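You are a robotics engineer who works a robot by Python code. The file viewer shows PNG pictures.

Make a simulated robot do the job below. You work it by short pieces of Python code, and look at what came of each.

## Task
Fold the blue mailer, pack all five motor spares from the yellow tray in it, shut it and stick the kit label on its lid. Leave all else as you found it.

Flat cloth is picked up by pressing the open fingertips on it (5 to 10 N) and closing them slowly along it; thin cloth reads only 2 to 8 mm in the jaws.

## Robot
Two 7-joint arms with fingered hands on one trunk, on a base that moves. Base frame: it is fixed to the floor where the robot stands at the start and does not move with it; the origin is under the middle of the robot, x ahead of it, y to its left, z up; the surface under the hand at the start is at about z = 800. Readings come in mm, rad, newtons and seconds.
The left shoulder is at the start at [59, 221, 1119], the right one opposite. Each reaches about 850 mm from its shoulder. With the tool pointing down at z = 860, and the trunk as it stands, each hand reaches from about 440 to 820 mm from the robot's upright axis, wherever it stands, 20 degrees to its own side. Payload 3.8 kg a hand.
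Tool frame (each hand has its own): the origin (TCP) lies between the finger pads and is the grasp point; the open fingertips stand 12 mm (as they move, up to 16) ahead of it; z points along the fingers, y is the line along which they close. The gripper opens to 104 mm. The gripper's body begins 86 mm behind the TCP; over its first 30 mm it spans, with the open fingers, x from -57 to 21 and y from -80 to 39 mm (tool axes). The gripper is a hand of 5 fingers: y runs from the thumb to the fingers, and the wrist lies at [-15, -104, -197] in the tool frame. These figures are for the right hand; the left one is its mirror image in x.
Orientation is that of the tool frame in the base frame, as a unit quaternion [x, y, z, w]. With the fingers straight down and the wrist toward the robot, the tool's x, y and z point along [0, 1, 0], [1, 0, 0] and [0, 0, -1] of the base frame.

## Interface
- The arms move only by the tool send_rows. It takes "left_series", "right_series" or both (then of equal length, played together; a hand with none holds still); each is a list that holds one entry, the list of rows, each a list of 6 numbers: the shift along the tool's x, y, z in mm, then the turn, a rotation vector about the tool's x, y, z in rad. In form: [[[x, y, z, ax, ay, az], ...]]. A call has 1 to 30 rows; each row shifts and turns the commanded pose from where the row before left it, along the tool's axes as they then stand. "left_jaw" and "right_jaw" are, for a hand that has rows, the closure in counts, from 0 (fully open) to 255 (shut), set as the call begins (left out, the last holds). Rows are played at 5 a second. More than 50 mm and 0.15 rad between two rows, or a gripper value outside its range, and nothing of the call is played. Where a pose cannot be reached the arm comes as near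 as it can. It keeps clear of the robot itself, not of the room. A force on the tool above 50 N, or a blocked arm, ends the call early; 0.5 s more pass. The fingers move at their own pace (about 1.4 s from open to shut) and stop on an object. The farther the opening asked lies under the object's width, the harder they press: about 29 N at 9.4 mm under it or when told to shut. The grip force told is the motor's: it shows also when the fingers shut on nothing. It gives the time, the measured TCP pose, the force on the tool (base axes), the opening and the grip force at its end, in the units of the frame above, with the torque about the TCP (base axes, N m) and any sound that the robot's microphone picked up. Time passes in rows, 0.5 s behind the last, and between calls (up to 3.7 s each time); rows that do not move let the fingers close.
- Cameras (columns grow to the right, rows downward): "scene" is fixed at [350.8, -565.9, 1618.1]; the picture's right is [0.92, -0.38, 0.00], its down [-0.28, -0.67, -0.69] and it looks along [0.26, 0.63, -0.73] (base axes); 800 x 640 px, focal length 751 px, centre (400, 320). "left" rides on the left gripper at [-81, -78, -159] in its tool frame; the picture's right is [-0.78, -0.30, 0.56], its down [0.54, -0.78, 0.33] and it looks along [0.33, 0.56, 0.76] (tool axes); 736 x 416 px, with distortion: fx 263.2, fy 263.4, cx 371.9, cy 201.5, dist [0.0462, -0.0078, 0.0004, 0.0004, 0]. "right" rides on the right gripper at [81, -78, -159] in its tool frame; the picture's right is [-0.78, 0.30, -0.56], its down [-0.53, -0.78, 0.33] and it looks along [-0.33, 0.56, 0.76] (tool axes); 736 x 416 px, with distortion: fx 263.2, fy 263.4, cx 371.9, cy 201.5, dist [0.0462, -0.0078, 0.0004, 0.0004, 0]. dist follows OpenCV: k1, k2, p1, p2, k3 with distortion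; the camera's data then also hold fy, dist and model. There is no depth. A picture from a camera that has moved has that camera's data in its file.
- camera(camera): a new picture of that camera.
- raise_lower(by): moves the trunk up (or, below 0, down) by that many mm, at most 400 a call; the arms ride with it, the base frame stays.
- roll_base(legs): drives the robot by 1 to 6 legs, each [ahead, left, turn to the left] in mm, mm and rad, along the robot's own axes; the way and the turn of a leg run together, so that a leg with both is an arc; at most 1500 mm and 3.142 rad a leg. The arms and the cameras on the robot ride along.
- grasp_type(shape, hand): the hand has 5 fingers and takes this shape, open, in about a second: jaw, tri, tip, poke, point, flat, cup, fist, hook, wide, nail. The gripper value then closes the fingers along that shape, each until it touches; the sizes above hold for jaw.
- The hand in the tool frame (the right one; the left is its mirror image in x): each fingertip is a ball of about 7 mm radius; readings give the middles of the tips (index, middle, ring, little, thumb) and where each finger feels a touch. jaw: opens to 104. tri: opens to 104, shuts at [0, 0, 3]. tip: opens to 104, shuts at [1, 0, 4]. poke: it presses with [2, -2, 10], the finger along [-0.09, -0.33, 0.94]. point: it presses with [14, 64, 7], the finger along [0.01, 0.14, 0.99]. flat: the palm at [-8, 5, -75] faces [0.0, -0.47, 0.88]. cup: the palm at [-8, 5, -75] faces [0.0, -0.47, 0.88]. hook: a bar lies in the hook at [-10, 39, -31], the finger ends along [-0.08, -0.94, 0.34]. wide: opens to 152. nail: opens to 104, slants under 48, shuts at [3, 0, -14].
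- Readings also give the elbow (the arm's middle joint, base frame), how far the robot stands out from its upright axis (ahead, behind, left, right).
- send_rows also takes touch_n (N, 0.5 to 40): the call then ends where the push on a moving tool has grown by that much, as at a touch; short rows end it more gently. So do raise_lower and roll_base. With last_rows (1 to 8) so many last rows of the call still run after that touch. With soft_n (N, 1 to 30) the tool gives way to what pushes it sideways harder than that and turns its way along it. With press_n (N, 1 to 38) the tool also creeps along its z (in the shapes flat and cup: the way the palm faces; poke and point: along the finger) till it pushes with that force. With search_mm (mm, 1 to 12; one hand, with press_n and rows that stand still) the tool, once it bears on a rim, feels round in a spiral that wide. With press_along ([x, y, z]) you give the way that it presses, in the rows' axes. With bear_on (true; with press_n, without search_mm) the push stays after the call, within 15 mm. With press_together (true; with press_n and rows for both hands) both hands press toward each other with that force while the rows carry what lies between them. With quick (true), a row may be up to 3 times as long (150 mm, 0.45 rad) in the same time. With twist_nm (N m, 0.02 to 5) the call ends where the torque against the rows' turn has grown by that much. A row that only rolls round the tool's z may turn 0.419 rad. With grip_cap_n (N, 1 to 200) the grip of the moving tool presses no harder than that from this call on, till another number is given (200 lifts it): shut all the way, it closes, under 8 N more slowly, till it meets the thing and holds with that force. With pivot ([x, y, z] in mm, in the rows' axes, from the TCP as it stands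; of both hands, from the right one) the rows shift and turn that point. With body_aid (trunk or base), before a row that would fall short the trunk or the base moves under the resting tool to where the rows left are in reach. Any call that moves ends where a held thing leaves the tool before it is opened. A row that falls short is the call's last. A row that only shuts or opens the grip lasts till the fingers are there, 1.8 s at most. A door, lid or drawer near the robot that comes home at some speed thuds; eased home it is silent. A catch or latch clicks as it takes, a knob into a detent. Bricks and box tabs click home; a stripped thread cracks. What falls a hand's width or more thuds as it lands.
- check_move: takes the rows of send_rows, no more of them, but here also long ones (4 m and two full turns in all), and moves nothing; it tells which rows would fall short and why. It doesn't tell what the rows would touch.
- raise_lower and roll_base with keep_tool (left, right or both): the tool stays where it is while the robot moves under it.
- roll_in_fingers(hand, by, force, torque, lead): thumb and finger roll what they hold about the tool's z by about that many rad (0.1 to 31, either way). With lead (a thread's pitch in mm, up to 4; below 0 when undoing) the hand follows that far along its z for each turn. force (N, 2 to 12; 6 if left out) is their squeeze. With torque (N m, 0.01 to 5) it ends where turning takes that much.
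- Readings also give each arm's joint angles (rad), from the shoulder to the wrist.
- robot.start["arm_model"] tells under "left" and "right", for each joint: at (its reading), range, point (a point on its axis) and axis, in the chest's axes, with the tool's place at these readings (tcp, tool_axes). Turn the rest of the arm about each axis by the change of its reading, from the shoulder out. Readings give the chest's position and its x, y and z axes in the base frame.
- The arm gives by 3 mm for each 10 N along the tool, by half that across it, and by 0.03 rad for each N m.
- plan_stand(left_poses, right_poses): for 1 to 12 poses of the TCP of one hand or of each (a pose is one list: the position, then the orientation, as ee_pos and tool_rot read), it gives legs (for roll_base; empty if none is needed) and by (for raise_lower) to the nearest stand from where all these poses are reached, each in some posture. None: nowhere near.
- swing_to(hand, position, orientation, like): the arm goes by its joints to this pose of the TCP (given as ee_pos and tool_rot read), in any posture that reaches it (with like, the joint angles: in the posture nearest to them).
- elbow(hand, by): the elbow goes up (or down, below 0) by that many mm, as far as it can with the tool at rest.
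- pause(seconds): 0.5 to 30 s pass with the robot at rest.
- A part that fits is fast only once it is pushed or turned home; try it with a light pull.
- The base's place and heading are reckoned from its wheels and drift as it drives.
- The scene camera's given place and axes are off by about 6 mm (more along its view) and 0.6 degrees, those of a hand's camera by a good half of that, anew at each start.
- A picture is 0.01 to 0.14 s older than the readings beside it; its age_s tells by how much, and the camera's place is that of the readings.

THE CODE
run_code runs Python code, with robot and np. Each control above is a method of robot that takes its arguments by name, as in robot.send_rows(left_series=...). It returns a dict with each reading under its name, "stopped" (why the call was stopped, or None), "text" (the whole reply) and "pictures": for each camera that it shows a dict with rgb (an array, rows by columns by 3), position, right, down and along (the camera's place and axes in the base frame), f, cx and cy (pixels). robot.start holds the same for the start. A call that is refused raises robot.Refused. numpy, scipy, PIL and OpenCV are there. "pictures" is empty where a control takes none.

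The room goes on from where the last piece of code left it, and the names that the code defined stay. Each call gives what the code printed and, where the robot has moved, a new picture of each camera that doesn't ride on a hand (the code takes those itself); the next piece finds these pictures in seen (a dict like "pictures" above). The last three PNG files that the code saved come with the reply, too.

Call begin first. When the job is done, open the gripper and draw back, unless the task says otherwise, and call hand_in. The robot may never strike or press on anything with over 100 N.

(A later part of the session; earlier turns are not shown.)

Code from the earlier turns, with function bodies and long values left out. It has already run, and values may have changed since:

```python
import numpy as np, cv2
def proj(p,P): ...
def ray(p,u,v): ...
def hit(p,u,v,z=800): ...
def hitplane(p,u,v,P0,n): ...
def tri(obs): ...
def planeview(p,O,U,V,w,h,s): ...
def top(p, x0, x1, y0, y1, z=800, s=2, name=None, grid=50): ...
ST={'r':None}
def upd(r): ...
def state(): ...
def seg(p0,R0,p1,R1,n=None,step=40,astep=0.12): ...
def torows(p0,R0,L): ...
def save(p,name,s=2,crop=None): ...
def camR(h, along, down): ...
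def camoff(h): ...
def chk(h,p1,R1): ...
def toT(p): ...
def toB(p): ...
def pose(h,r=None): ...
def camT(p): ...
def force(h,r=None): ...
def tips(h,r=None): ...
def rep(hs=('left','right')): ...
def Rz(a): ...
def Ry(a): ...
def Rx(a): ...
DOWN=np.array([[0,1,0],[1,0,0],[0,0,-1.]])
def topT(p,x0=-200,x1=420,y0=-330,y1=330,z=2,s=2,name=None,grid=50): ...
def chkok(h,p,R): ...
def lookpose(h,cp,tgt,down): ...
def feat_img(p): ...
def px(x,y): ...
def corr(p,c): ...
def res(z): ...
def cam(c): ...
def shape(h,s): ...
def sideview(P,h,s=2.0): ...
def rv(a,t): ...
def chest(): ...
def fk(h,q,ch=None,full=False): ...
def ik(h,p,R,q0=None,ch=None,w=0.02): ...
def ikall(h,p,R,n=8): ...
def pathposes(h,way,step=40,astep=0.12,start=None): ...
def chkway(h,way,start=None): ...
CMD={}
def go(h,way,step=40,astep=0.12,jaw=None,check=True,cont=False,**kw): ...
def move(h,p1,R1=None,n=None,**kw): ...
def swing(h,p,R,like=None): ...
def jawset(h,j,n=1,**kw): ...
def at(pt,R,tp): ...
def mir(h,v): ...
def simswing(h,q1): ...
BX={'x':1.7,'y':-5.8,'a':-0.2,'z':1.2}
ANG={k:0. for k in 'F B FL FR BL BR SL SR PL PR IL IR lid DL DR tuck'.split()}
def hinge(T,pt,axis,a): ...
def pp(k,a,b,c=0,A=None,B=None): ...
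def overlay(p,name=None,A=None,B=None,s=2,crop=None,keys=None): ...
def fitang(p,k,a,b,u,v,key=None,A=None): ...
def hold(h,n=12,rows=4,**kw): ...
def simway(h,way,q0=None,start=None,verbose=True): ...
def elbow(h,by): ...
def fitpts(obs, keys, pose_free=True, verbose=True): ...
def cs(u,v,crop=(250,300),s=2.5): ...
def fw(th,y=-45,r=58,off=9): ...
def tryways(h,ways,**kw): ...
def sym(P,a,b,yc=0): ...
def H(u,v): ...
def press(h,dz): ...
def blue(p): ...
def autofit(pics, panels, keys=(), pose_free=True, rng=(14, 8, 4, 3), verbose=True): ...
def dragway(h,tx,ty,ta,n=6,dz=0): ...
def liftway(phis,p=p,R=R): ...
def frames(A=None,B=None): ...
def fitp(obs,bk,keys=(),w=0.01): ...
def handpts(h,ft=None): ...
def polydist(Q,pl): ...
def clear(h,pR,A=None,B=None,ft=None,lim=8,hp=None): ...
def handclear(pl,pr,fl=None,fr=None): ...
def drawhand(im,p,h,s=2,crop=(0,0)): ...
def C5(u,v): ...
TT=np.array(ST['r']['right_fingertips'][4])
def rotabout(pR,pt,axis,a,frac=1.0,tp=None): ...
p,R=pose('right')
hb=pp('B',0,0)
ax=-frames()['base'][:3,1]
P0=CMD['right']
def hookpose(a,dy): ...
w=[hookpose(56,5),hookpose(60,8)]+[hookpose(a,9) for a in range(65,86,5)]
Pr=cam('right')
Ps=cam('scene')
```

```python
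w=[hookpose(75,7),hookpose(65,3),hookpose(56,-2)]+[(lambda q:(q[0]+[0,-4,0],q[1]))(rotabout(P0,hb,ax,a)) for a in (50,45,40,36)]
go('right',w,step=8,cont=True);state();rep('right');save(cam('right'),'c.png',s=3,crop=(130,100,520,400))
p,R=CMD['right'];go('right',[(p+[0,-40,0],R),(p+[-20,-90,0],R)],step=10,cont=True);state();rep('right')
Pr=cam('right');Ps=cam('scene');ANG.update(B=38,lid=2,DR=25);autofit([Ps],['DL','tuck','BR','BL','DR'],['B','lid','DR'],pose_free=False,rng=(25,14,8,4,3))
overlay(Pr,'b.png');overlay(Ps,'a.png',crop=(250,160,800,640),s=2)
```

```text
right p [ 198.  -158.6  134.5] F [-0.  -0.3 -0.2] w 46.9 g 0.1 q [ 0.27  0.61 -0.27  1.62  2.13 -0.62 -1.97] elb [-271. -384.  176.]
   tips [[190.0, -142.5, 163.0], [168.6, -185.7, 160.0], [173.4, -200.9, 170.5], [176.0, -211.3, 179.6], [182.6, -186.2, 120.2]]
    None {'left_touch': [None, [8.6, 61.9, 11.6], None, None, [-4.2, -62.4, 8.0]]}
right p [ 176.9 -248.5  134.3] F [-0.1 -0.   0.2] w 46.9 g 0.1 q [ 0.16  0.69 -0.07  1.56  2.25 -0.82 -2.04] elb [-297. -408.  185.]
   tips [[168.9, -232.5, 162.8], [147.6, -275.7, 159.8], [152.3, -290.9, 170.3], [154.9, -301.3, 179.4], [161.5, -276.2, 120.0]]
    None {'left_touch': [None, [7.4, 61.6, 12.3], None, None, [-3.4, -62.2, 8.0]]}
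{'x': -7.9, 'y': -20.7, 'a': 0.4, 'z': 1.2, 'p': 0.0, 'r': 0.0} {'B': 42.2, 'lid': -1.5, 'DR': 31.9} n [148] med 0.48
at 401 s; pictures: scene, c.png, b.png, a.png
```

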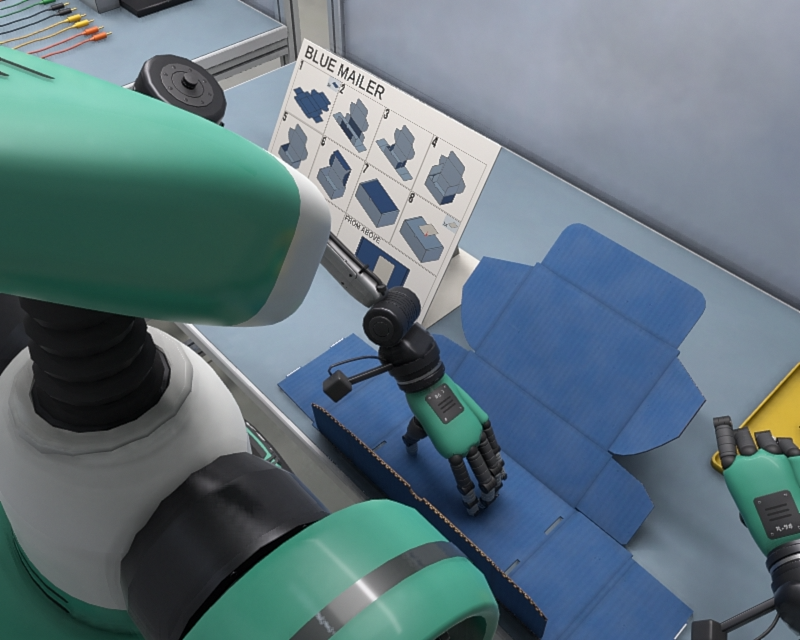

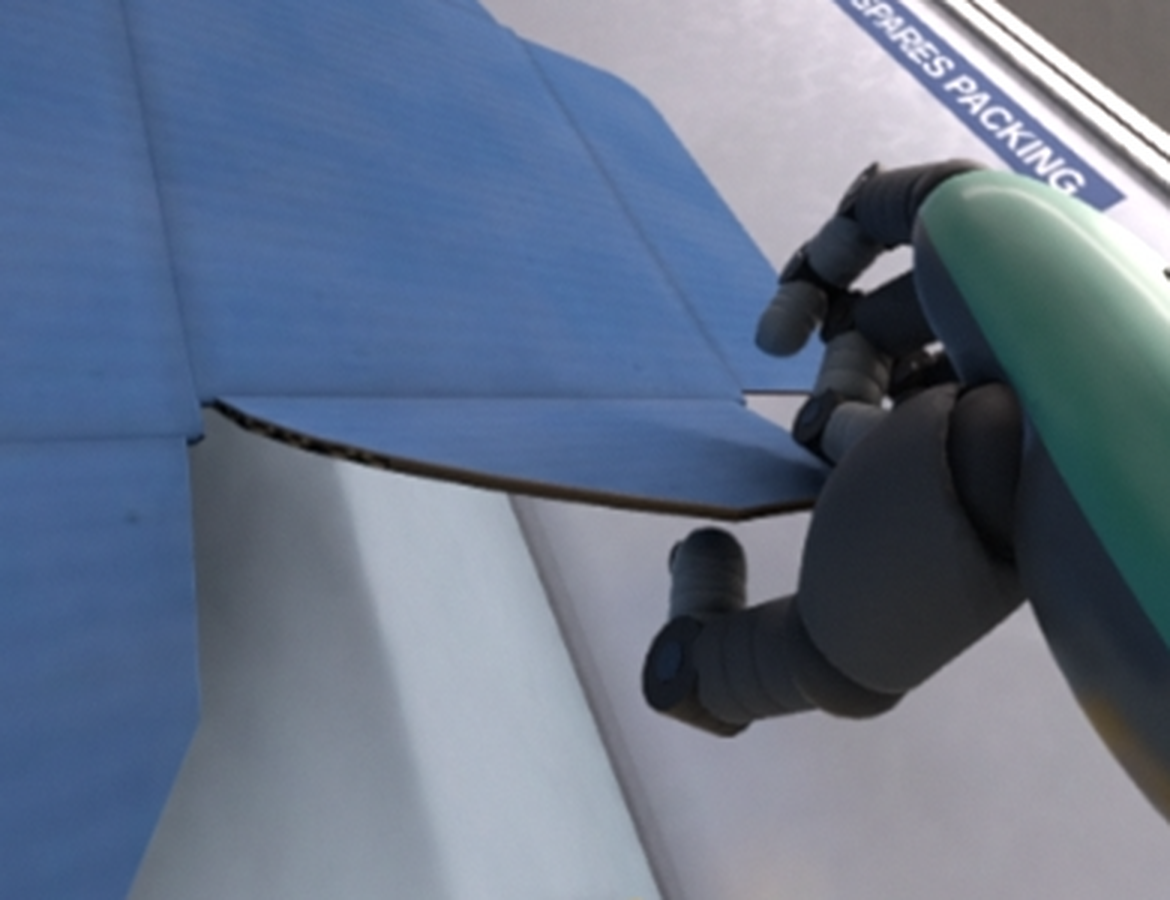

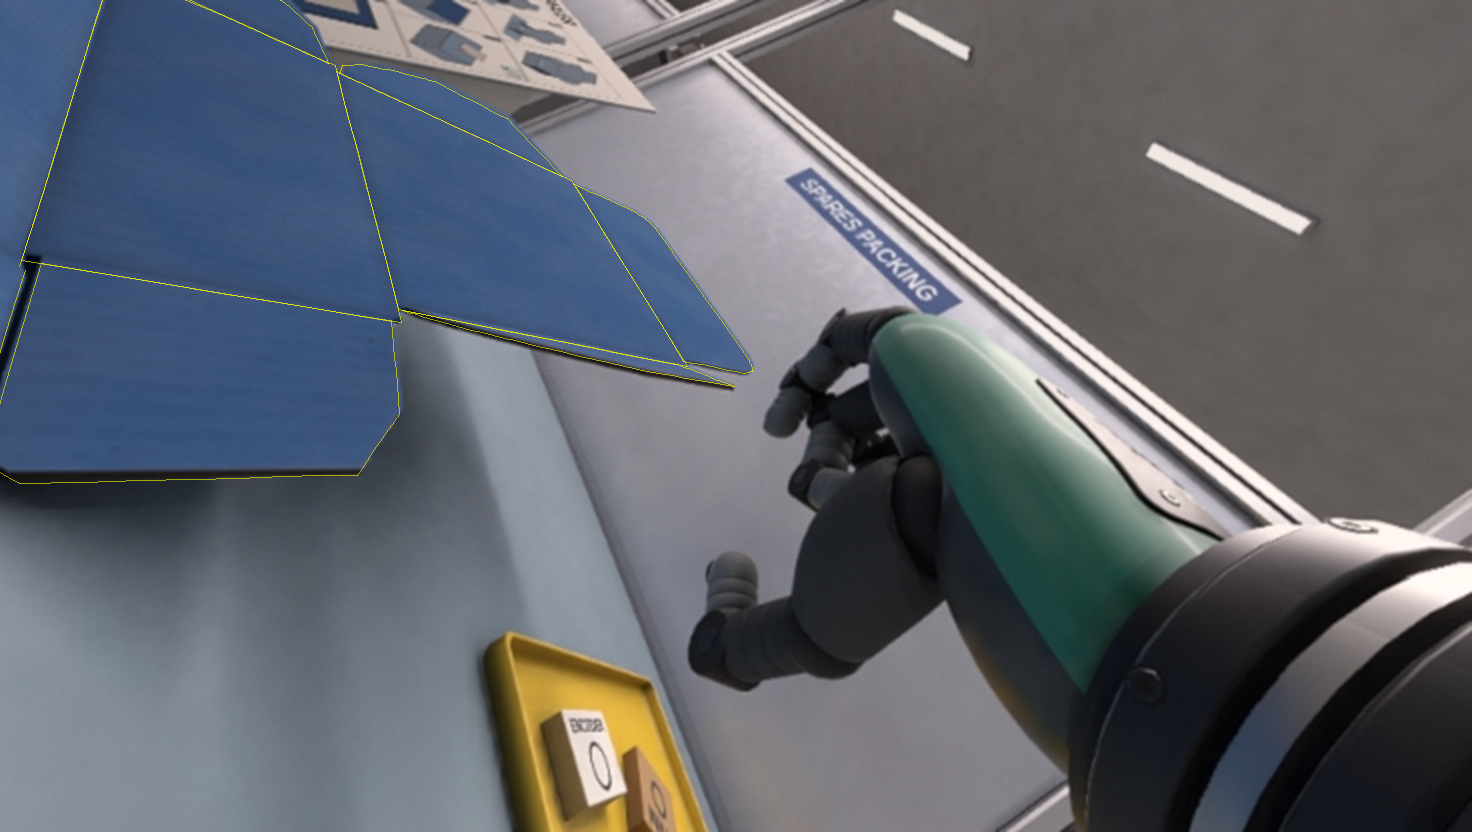

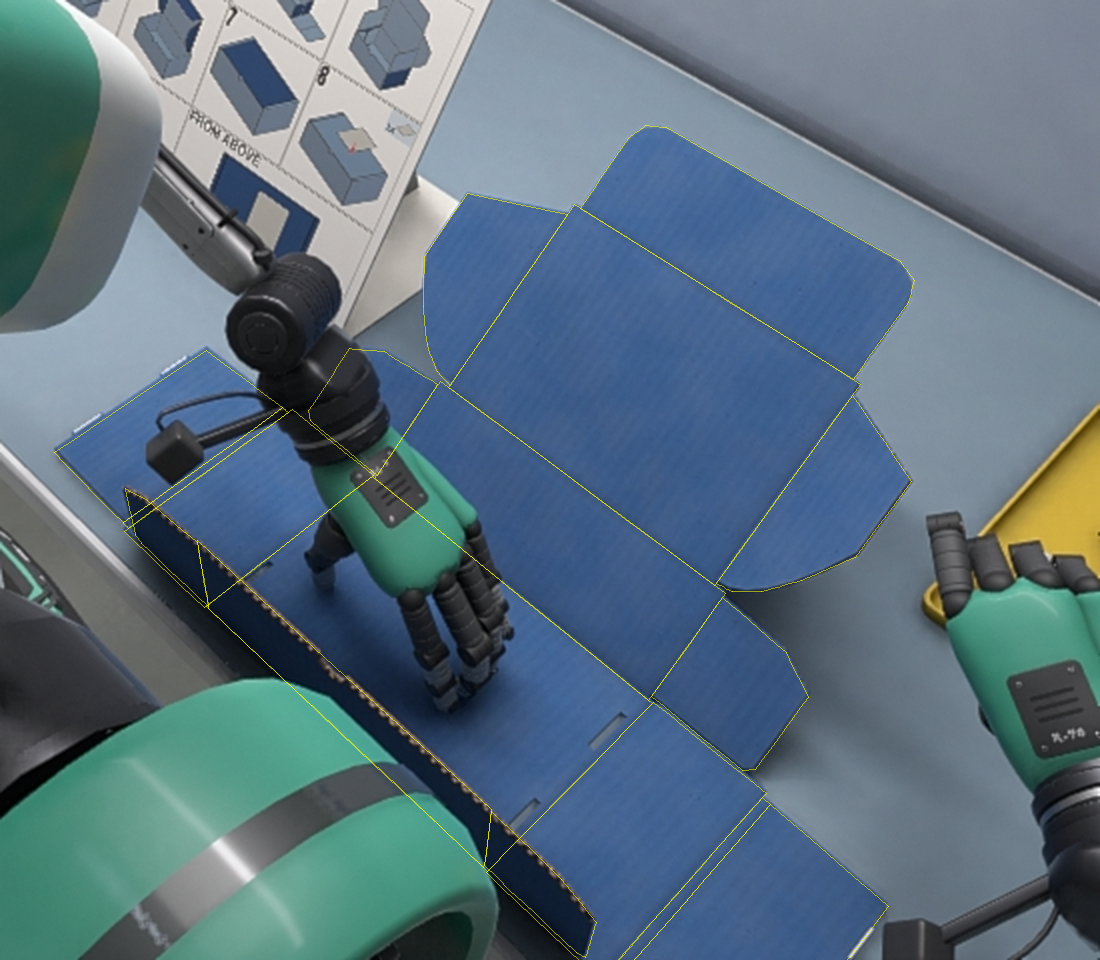

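```python
p,R=pose('left');RH=Rz(-25)@DOWN
wl=[(p+[0,0,25],R),([-20,90,110],R),([-8,228,90],Rz(-45)@DOWN),([-8,228,24],RH)]
for q in pathposes('left',wl): 
    c=clear('left',q,lim=15)
    if c: print(q[0].round(),c)
go('left',wl);go('left',[([-8,228,4],RH)],step=3,cont=True);state();rep('left')
go('right',[([110,-300,130],Rz(65)@Ry(-10)@DOWN)]);shape('right','flat');state();print(ST['r']['right_fingertips'])
TF=np.array(ST['r']['right_fingertips'][4])
def bpose(th,r,yl,yaw,sl,ro,off=9):
    T=frames({'B':th})['B'];t=(T@[r,yl,-off,1])[:3]
    R=Rz(yaw)@Ry(sl)@Rx(ro)@Ry(-32)@DOWN
    return (t-R@TF,R)
hp=handpts('right')
for th,r in[(42,110),(80,140),(125,150)]:
  for yaw,sl,ro in[(70,10,0),(80,10,0),(80,20,0),(80,15,25),(80,15,-25),(90,20,0)]:
    q=bpose(th,r,-85,yaw,sl,ro);qq,e,m=ik('right',*q)
    print(th,(yaw,sl,ro),round(e),qq.round(1),clear('right',q,A={'B':th},lim=5,hp=hp))
```

```text
[ -8. 228.  24.] {'idx-PL': 13, 'mid-IL': 11, 'idx-IL': 11, 'thb-IL': 14, 'ring-IL': 14, 'mid-table': 13, 'idx-table': 14}
left p [ -8.9 229.3  13. ] F [-4.6  3.5 17.7] w 96.5 g 0.1 q [ 1.5   1.44 -2.13  2.27  0.39 -0.58  1.02] elb [-274.  506.  379.]
   tips [[41.0, 198.3, 11.3], [48.3, 215.1, 10.2], [57.1, 228.9, 14.5], [61.0, 244.0, 34.5], [-63.7, 254.0, 9.9]]
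    None {'left_touch': [None, [6.9, 59.9, 12.1], None, None, [0.5, -59.0, 9.1]]}
[[12.0, 95.7, -23.9], [-11.3, 105.9, -18.4], [-32.8, 97.4, -24.1], [-54.8, 75.1, -35.9], [39.7, 56.8, -47.5]]
42 (70, 10, 0) 0 [ 0.6  0.5 -0.5  1.1  1.7 -1.1 -1.4] {'idx-lid': 1, 'thb-lid': -2, 'idx-DR': 1, 'palm-DR': 1, 'thb-DR': -2}
42 (80, 10, 0) 0 [ 0.8  0.4 -0.5  0.8  1.7 -1.3 -1.6] {'idx-lid': 3, 'thb-lid': 0, 'idx-DR': 3, 'palm-DR': 4, 'thb-DR': 1}
42 (80, 20, 0) 0 [ 0.9  0.5 -0.7  1.   1.6 -1.2 -1.4] {'idx-lid': 0, 'palm-lid': 1, 'thb-lid': -3, 'idx-DR': 0, 'palm-DR': -2, 'thb-DR': -3}
42 (80, 15, 25) 0 [ 0.9  0.4 -0.7  0.7  1.7 -1.4 -1.2] {'thb-lid': -1, 'thb-DR': -1}
42 (80, 15, -25) 0 [ 0.7  0.5 -0.5  1.1  1.6 -1.1 -1.8] {'mid-lid': -8, 'idx-lid': -11, 'palm-lid': -5, 'thb-lid': -4, 'ring-lid': -3, 'mid-DR': -8, 'idx-DR': -10, 'palm-DR': -14, 'thb-DR': -4, 'ring-DR': -3}
42 (90, 20, 0) 0 [ 1.   0.4 -0.8  0.7  1.7 -1.4 -1.6] {'idx-lid': 1, 'palm-lid': -1, 'thb-lid': 0, 'idx-DR': 1, 'palm-DR': -1, 'thb-DR': 0}
80 (70, 10, 0) 0 [ 0.5  0.7 -0.5  1.6  1.7 -1.1 -1.1] {'thb-lid': -4, 'thb-DR': -3}
80 (80, 10, 0) 0 [ 0.6  0.7 -0.5  1.4  1.7 -1.2 -1.3] {'thb-lid': -1, 'thb-DR': 0}
80 (80, 20, 0) 0 [ 0.8  0.8 -0.7  1.5  1.7 -1.2 -1.1] {'thb-lid': -1, 'thb-DR': 0}
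80 (80, 15, 25) 0 [ 0.7  0.7 -0.7  1.3  1.8 -1.3 -0.9] {'thb-lid': -2, 'thb-DR': -2}
80 (80, 15, -25) 0 [ 0.6  0.7 -0.5  1.6  1.6 -1.1 -1.5] {'thb-lid': -1, 'thb-DR': 1}
80 (90, 20, 0) 0 [ 0.9  0.7 -0.8  1.3  1.8 -1.3 -1.3] {'thb-lid': -1, 'thb-DR': 4}
125 (70, 10, 0) 0 [ 0.1  1.  -0.3  2.   1.7 -0.9 -1. ] {'thb-lid': -5, 'thb-DR': -4}
125 (80, 10, 0) 0 [ 0.2  0.9 -0.4  1.9  1.8 -1.1 -1.2] {'thb-lid': -1, 'thb-DR': -1}
125 (80, 20, 0) 0 [ 0.4  1.  -0.5  1.9  1.7 -1.1 -1. ] {'thb-lid': -1, 'thb-DR': 1}
125 (80, 15, 25) 0 [ 0.3  0.9 -0.5  1.8  1.8 -1.2 -0.8] {'thb-lid': -4, 'thb-DR': -4}
125 (80, 15, -25) 0 [ 0.2  1.  -0.4  2.   1.6 -0.9 -1.4] {'thb-lid': -1, 'thb-DR': 3}
125 (90, 20, 0) 0 [ 0.5  0.9 -0.7  1.8  1.8 -1.2 -1.2] {'thb-lid': -1, 'thb-DR': 4}
at 413 s; pictures: scene
```

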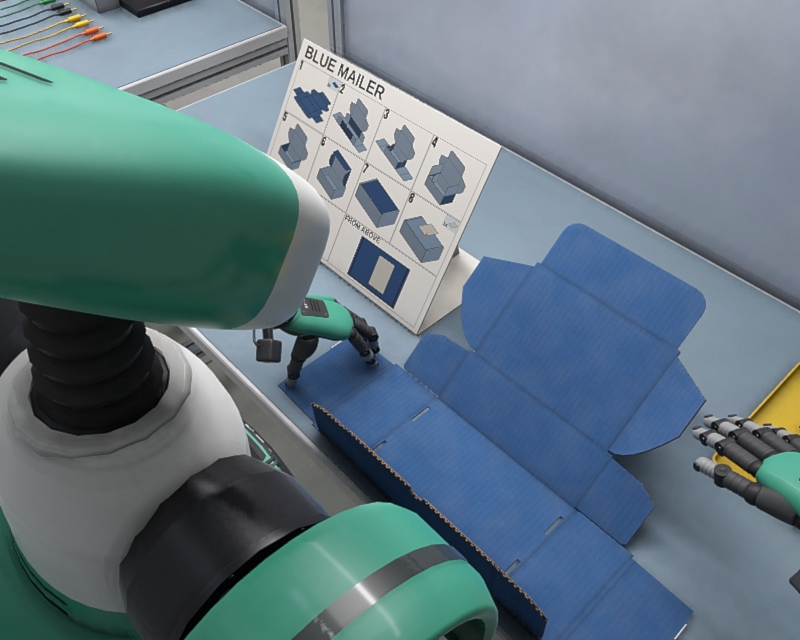

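```python
def bp(th,yl=-85): return bpose(th,np.interp(th,[42,100],[115,150]),yl,80,12,12)
w=[bp(36,-230),bp(35,-170),bp(35,-88)]
for q in pathposes('right',w,step=25):
    c=clear('right',q,lim=6,hp=hp)
    if c: print(q[0].round(),c)
for th in (100,110,120,128): print(th,{k:v for k,v in clear('left',pose('left'),A={'B':th-3,'lid':8},lim=30).items() if k.split('-')[1] not in('IL','table','PL','SL')},clear('right',bp(th),A={'B':th},lim=15,hp=hp))
print(chkway('right',w+[bp(t) for t in range(40,131,10)]))
```

```text
100 {'idx-BL': 29} {'thb-lid': -2, 'thb-DR': -1}
110 {'idx-BL': 27} {'thb-lid': -2, 'thb-DR': -2}
120 {'idx-BL': 24} {'thb-lid': -2, 'thb-DR': -2}
128 {'idx-BL': 22} {'thb-lid': -3, 'thb-DR': -2}
(False, 'right hand would fall short: row 4 (row 4: the arm is stretched; short by 23.0 mm and 0.052 rad; another posture of the arm reaches the last pose; with body_aid the robot looks for a place from which the rows are in reach)')
at 415 s; pictures: scene
```

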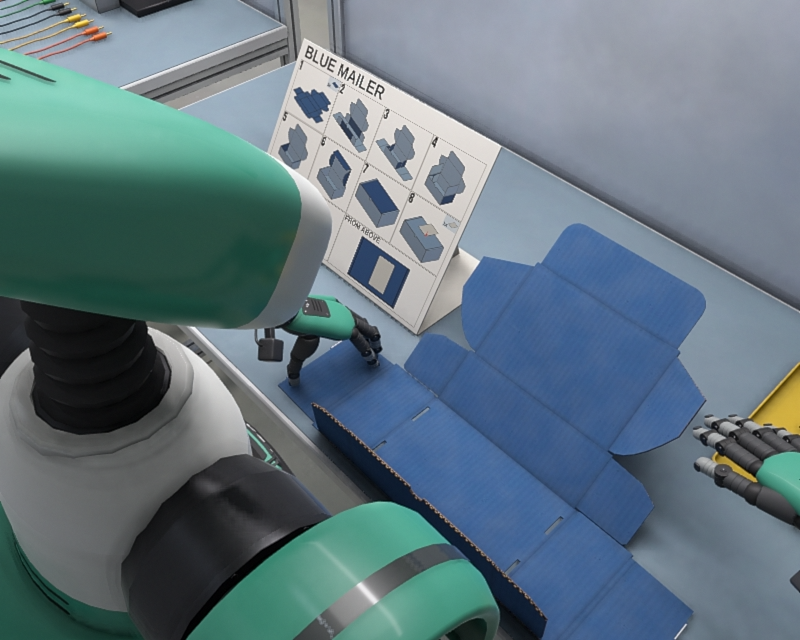

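```python
def bp(th,yl=-85): return bpose(th,np.interp(th,[42,100],[112,150]),yl,np.interp(th,[42,70],[72,80]),12,12)
w=[bpose(36,108,-215,55,14,8),bpose(35,108,-160,62,12,10),bp(35,-88)]
bad=0
for q in pathposes('right',w,step=15):
    c=clear('right',q,lim=6,hp=hp)
    if c: print(q[0].round(),c);bad=min(bad,min(c.values()))
ok,t=chkway('right',w+[bp(t) for t in range(40,131,10)]);print(t)
if ok and bad>-1:
    go('right',w,step=20);rep('right')
    go('right',[bp(t) for t in range(40,106,5)],step=12,cont=True);state();rep()
    Pl=cam('left');Pr=cam('right');Ps=cam('scene');ANG.update(B=102,lid=6);autofit([Ps],['IR','IL'],rng=(8,4,3));autofit([Ps],['DL','tuck','BR','BL'],['B','lid'],pose_free=False,rng=(20,14,8,4,3))
    overlay(Pl,'b.png');overlay(Ps,'a.png',crop=(250,160,800,640),s=2)
```

```text
every row is in reach
right p [ 176.2 -151.7  -13.7] F [-0.1  0.7  0.4] w 95.9 g 0.1 q [ 0.79  0.5  -0.72  0.9   1.85 -1.13 -1.32] elb [-154. -351.  222.]
   tips [[204.2, -74.8, 42.7], [229.3, -72.1, 36.4], [245.9, -89.0, 34.9], [258.0, -120.2, 33.7], [163.7, -106.7, 56.7]]
    None {'left_touch': [None, [7.2, 62.0, 10.6], None, None, None]}
left p [ -7.3 227.9  14.4] F [-0.   0.2 16.5] w 97.7 g 0.0 q [ 1.5   1.44 -2.13  2.27  0.39 -0.58  1.01] elb [-270.  498.  379.]
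   tips [[42.6, 196.8, 12.7], [50.7, 213.2, 11.1], [58.7, 227.3, 15.9], [62.7, 242.5, 35.9], [-61.0, 253.9, 12.3]]
right p [  57.8 -147.3   76.3] F [ 1.4 -0.3  0.1] w 95.9 g 0.1 q [ 0.54  0.91 -0.65  1.68  1.91 -1.1  -1.02] elb [-239. -442.  242.]
   tips [[75.2, -67.3, 132.6], [99.7, -61.0, 126.2], [118.5, -75.5, 124.6], [134.8, -104.7, 123.2], [39.5, -105.8, 146.3]]
    None {'left_touch': [None, [6.7, 60.4, 11.2], None, None, None], 'right_touch': [None, None, None, None, [48.4, 57.7, -40.5]]}
{'x': -8.5, 'y': -12.7, 'a': 0.6, 'z': 1.2, 'p': 0.0, 'r': 0.0} {} n [27] med 0.95
{'x': -8.5, 'y': -12.7, 'a': 0.6, 'z': 1.2, 'p': 0.0, 'r': 0.0} {'B': 95.8, 'lid': 11.3} n [38] med 1.29
at 427 s; pictures: scene, b.png, a.png
```

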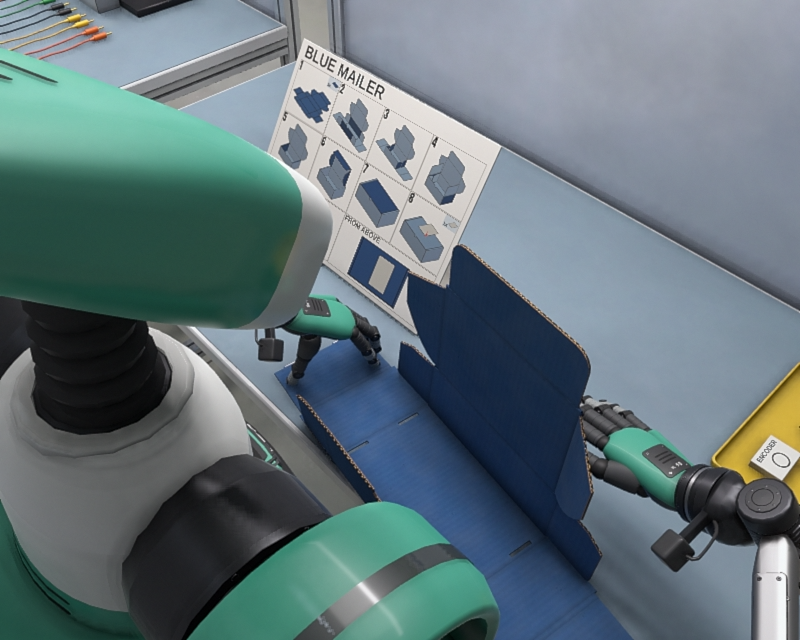

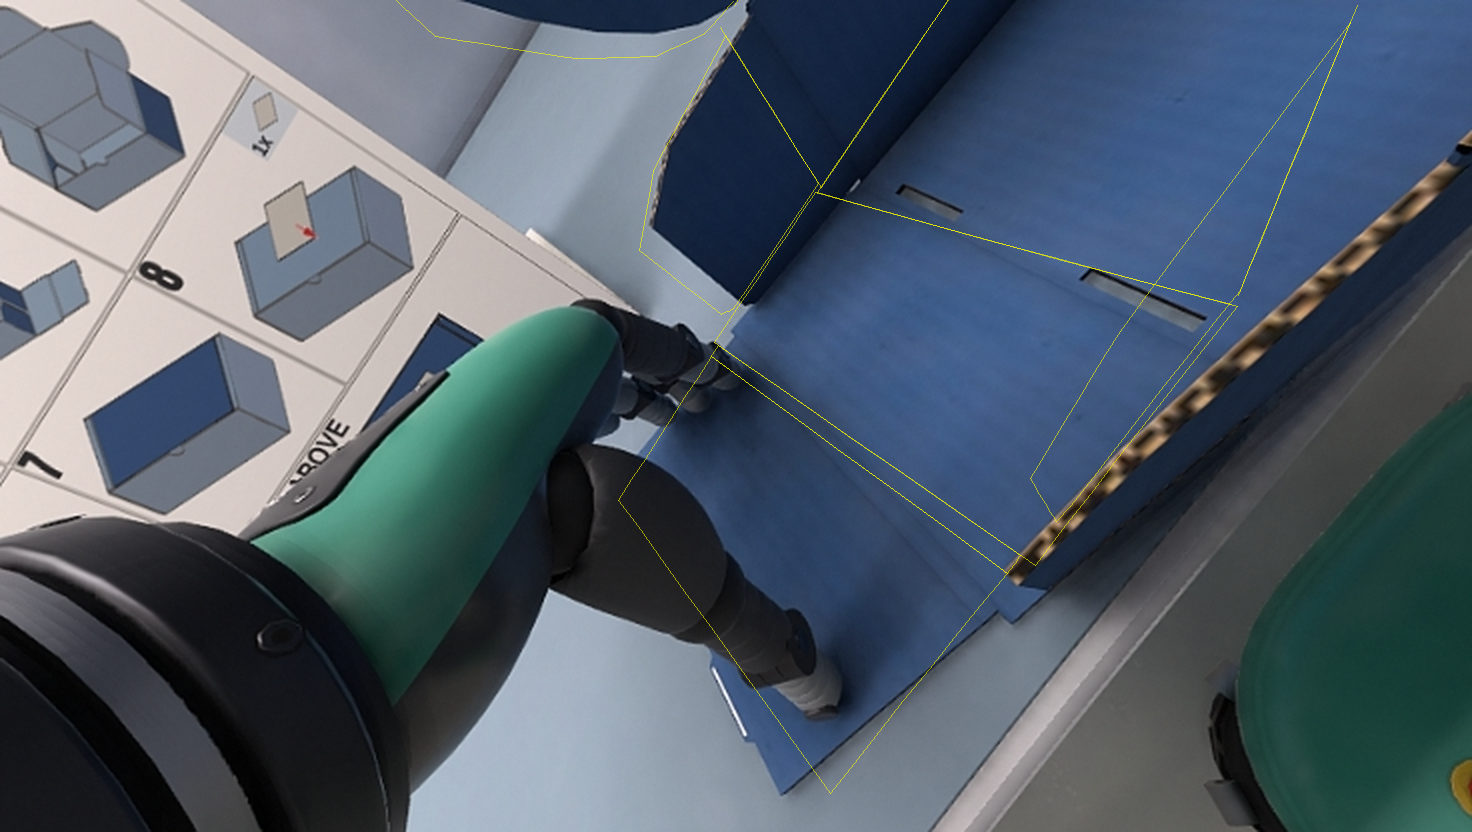

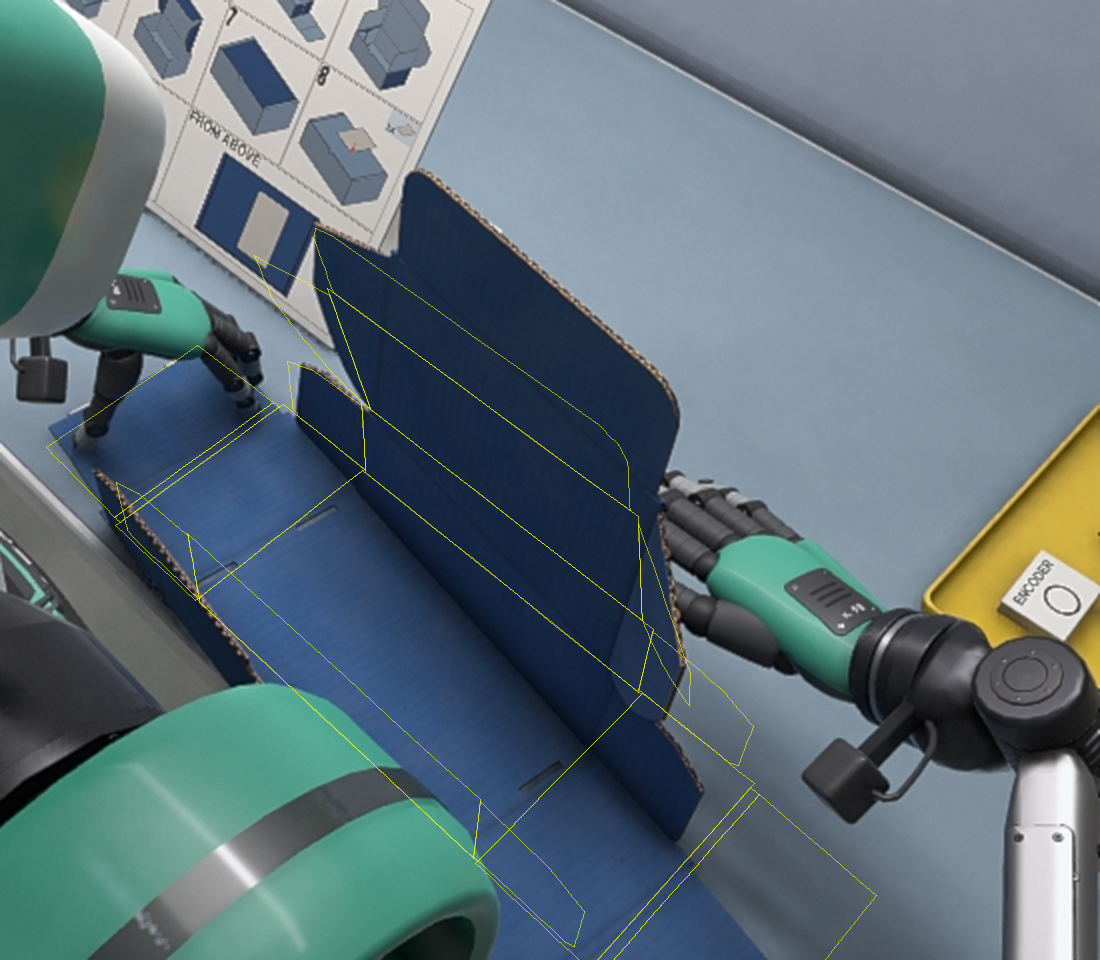

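```python
def C2(u,v): return cs(u,v,(250,160),2)
BX.update(x=-35,y=-15,a=-7);ANG.update(B=88,lid=6,F=86)
fitp([(Pl,'base',39.5,115,*H(929,202)),(Pl,'base',-39.5,115,*H(1143,299)),(Pl,'IL',-71,80,*H(782,795)),(Ps,'base',39.5,-114,*C2(541,777)),(Ps,'base',39.5,115,*C2(318,517)),(Ps,'IL',-71,80,*C2(49,428)),
      (Ps,'BL',62,72.5,*C2(302,365)),(Ps,'DL',117,72,*C2(316,225)),(Pl,'BL',62,72.5,*H(652,226)),(Ps,'BR',62,-72.5,*C2(703,790)),(Pl,'FL',-62,72.5,*H(1014,582))],['x','y','a'],['B','lid','F'])
p,R=CMD['left'];tp=np.array([11,59,4.])
R2=R@Rx(-3.0);print(R@[0,-59,2],R2@[0,-59,2])
overlay(Ps,'a.png',crop=(250,160,800,640),s=2);print(pp('base',-76.7,-120),pp('IR',-71,-80),pp('IL',-71,80))
```

```text
{'x': -44.3, 'y': -7.7, 'a': -8.2, 'z': 1.2, 'p': 0.0, 'r': 0.0} {'B': 84.6, 'lid': 4.9, 'F': 84.4} res [0.6 4.4 1.4 2.4 2.4 1.8 0.3 0.2 1.9 2.4 0.9]
[-53.47215944  24.93447744  -2.        ] [-53.30401273  24.85606935  -5.08508049]
[-137.4020902  -115.45144896    1.2       ] [-155.88276178 -283.23298781    1.2       ] [-73.3214048  288.23388116   1.2       ]
at 427 s; pictures: a.png
```

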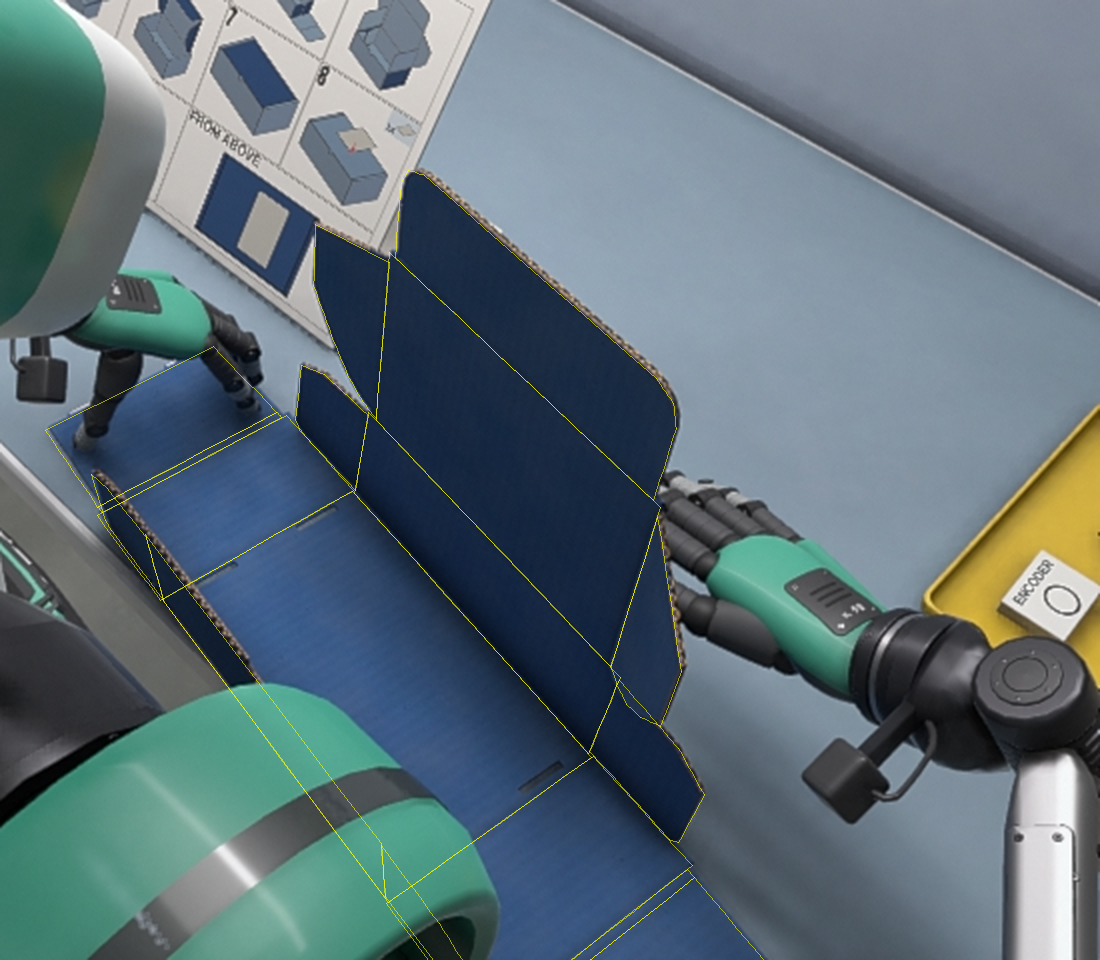

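```python
p,R=CMD['left'];q=at(p+R@tp+[0,0,-0.5],R@Rx(-2.5),tp)
go('left',[q],astep=0.015,cont=True);state();rep('left');print(ST['r']['left_torque'])
def thumbloc():
    T=frames()['B'];l=(tips('right')[4]-T[:3,3])@T[:3,:3];return l
print(thumbloc())
def bp(th): return bpose(th,152,-88,72,12,12)
go('right',[bp(t) for t in (90,94,98,102)],step=8);state();rep()
def refit(panels=('IR','IL','BL','BR','DL','tuck'),keys=('B','lid'),cams=('scene',),**kw):
    global Ps,Pl,Pr
    Pl=cam('left');Pr=cam('right');Ps=cam('scene');D={'scene':Ps,'left':Pl,'right':Pr}
    autofit([D[c] for c in cams],list(panels),list(keys),**kw)
ANG['B']=99;refit(cams=('scene','left'))
overlay(Pl,'b.png');overlay(Ps,'a.png',crop=(250,160,800,640),s=2)
```

```text
left p [ -7.3 228.6  11.3] F [ 0.5  1.4 24.7] w 96.3 g 0.0 q [ 1.48  1.44 -2.12  2.27  0.33 -0.57  1.06] elb [-275.  503.  377.]
   tips [[42.7, 197.7, 10.5], [50.7, 214.2, 9.0], [58.6, 228.4, 13.8], [62.2, 243.6, 33.8], [-62.0, 255.3, 8.4]]
    None {'left_touch': [None, [7.4, 61.6, 11.2], None, None, [-0.4, -64.4, 5.9]], 'right_touch': [None, None, None, None, [47.7, 55.7, -45.1]]}
[0.09, -0.06, 0.02]
[147.28343931 -83.95323953  -7.31465168]
left p [ -8.5 227.9  11.4] F [-0.1  2.5 26.6] w 101.7 g 0.0 q [ 1.48  1.44 -2.12  2.27  0.34 -0.57  1.04] elb [-276.  506.  381.]
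   tips [[41.4, 196.8, 10.7], [50.4, 212.2, 10.3], [57.5, 227.3, 14.0], [61.1, 242.6, 34.0], [-62.0, 253.4, 8.4]]
right p [   6.3 -145.9   80.5] F [0.9 0.2 0.3] w 95.9 g 0.1 q [ 0.3   1.11 -0.57  1.97  1.91 -0.84 -0.9 ] elb [-290. -478.  272.]
   tips [[34.3, -69.0, 136.8], [59.4, -66.1, 130.3], [76.1, -82.8, 128.6], [88.3, -114.0, 127.2], [-0.7, -102.8, 150.3]]
    None {'left_touch': [None, [7.6, 63.2, 11.1], None, None, [-1.2, -63.0, 7.1]], 'right_touch': [None, None, None, None, [41.5, 52.9, -43.2]]}
{'x': -43.5, 'y': -8.6, 'a': -8.4, 'z': 1.2, 'p': 0.0, 'r': 0.0} {'B': 101.0, 'lid': 3.1} n [151, 55] med 0.62
at 434 s; pictures: scene, b.png, a.png
```

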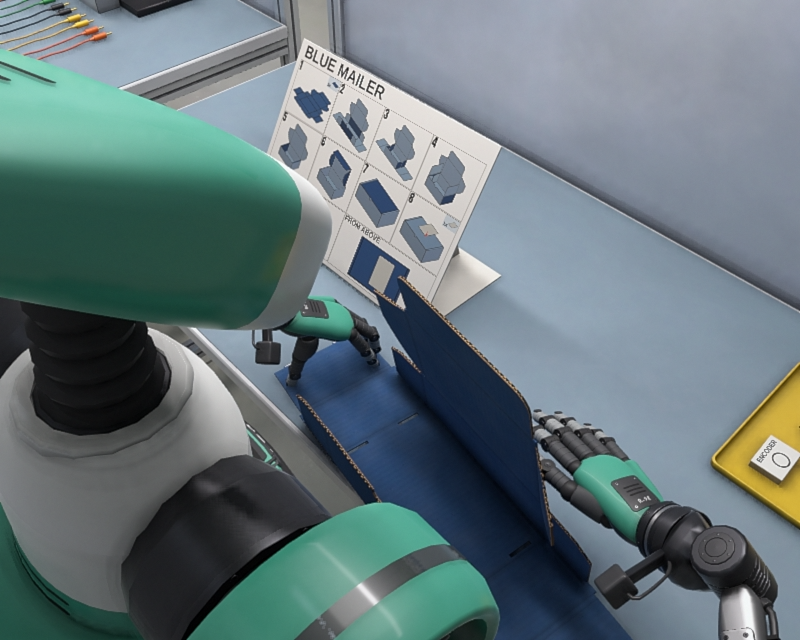

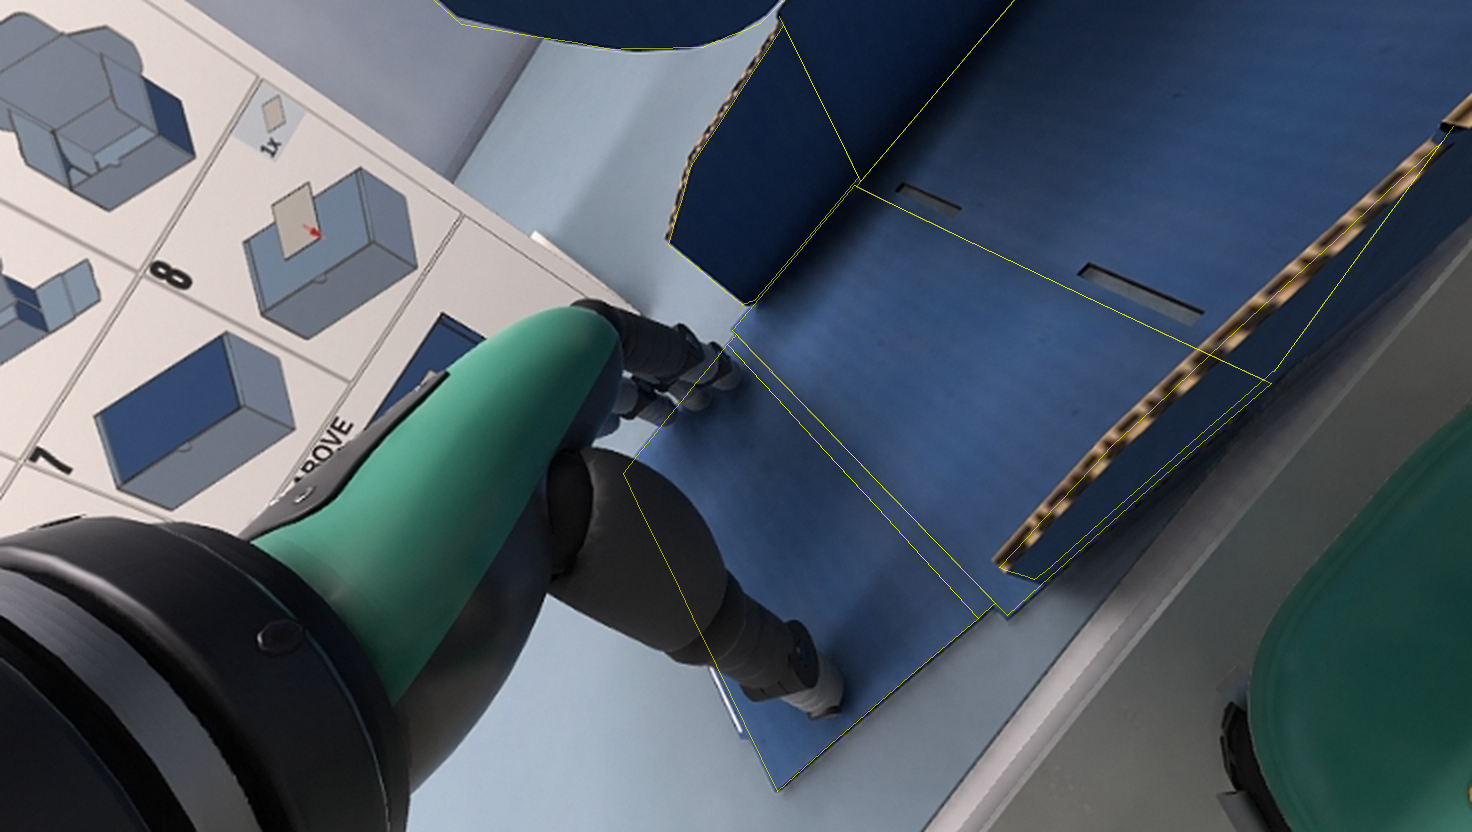

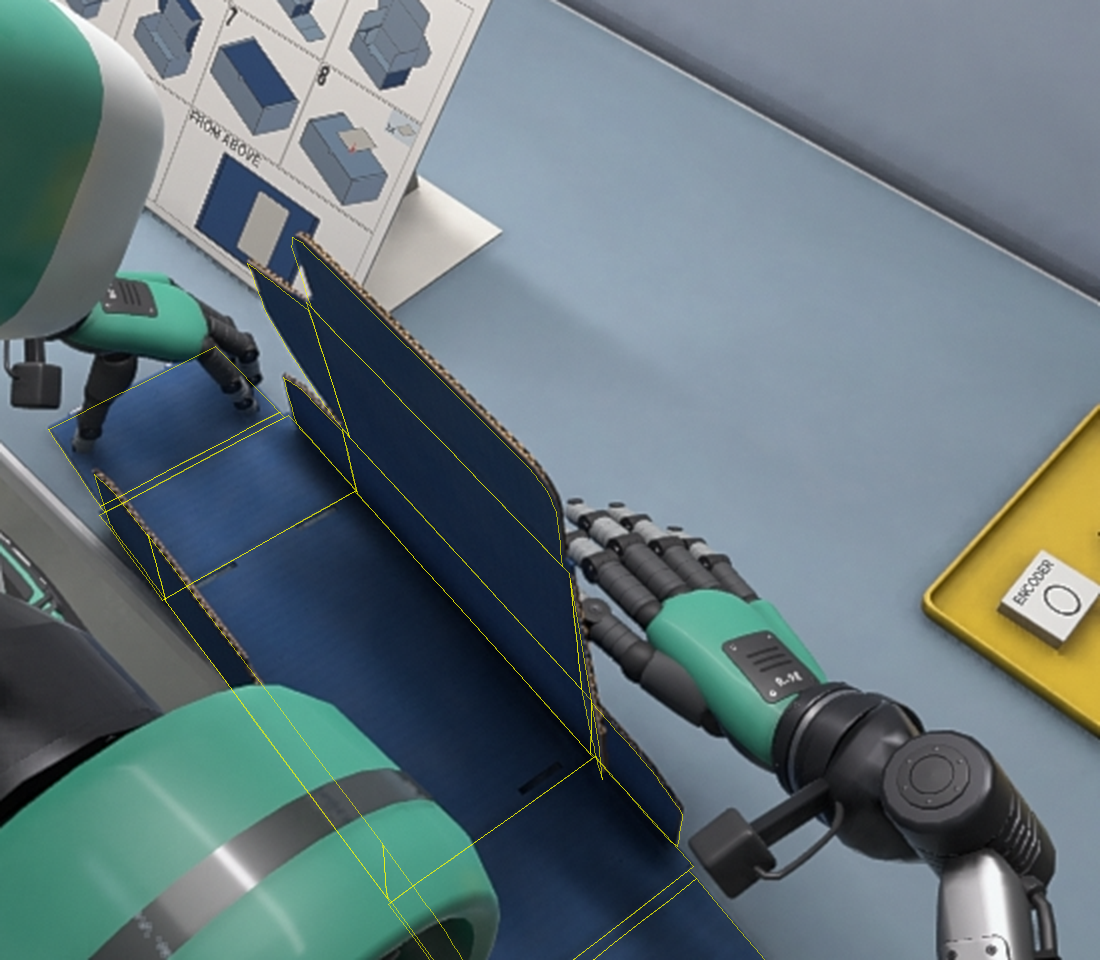

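```python
print({k:v for k,v in clear('left',pose('left'),A={'B':123,'lid':4},lim=30).items() if k.split('-')[1] not in('IL','table','PL','SL')},clear('right',bp(124),A={'B':124},lim=15,hp=hp))
go('right',[bp(t) for t in (106,110,114,118,121,123.5)],step=8,cont=True);state();rep('right')
ANG['B']=122;refit(cams=('scene','left'));overlay(Pl,'c.png')
go('right',[bp(t) for t in range(118,77,-5)],step=12,cont=True);state();rep('right')
ANG.update(B=88,lid=0);refit(cams=('scene','left'))
overlay(Pl,'b.png');overlay(Ps,'a.png',crop=(250,160,800,640),s=2)
```

```text
{'idx-BL': 18} {'thb-lid': 3, 'thb-DR': 3}
right p [ -46.6 -139.8   60.9] F [ 0.6 -0.4  1. ] w 95.9 g 0.1 q [ 0.13  1.24 -0.57  2.11  1.96 -0.67 -0.97] elb [-317. -495.  298.]
   tips [[-18.6, -62.9, 117.3], [6.5, -60.0, 110.9], [23.2, -76.8, 109.2], [35.4, -107.9, 107.7], [-51.9, -96.3, 131.0]]
    None {'left_touch': [None, [6.1, 62.2, 10.8], None, None, [-0.3, -62.2, 7.3]], 'right_touch': [None, None, None, None, [38.0, 38.0, -51.6]]}
{'x': -48.6, 'y': -7.3, 'a': -9.6, 'z': 1.2, 'p': 0.0, 'r': 0.0} {'B': 121.6, 'lid': 2.1} n [124, 58] med 1.22
right p [  61.3 -155.7   77.7] F [-0.2 -0.   0.1] w 95.9 g 0.1 q [ 0.47  0.96 -0.61  1.74  1.89 -0.98 -0.94] elb [-254. -451.  252.]
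   tips [[89.2, -78.8, 134.1], [114.2, -75.9, 127.8], [131.0, -92.7, 126.1], [143.2, -123.9, 124.8], [49.8, -111.4, 148.6]]
    None {'left_touch': [None, [6.7, 62.3, 11.7], None, None, [-1.3, -59.5, 6.6]]}
{'x': -44.4, 'y': -7.6, 'a': -8.6, 'z': 1.2, 'p': 0.0, 'r': 0.0} {'B': 84.3, 'lid': 2.0} n [159, 55] med 0.55
at 442 s; pictures: scene, c.png, b.png, a.png
```

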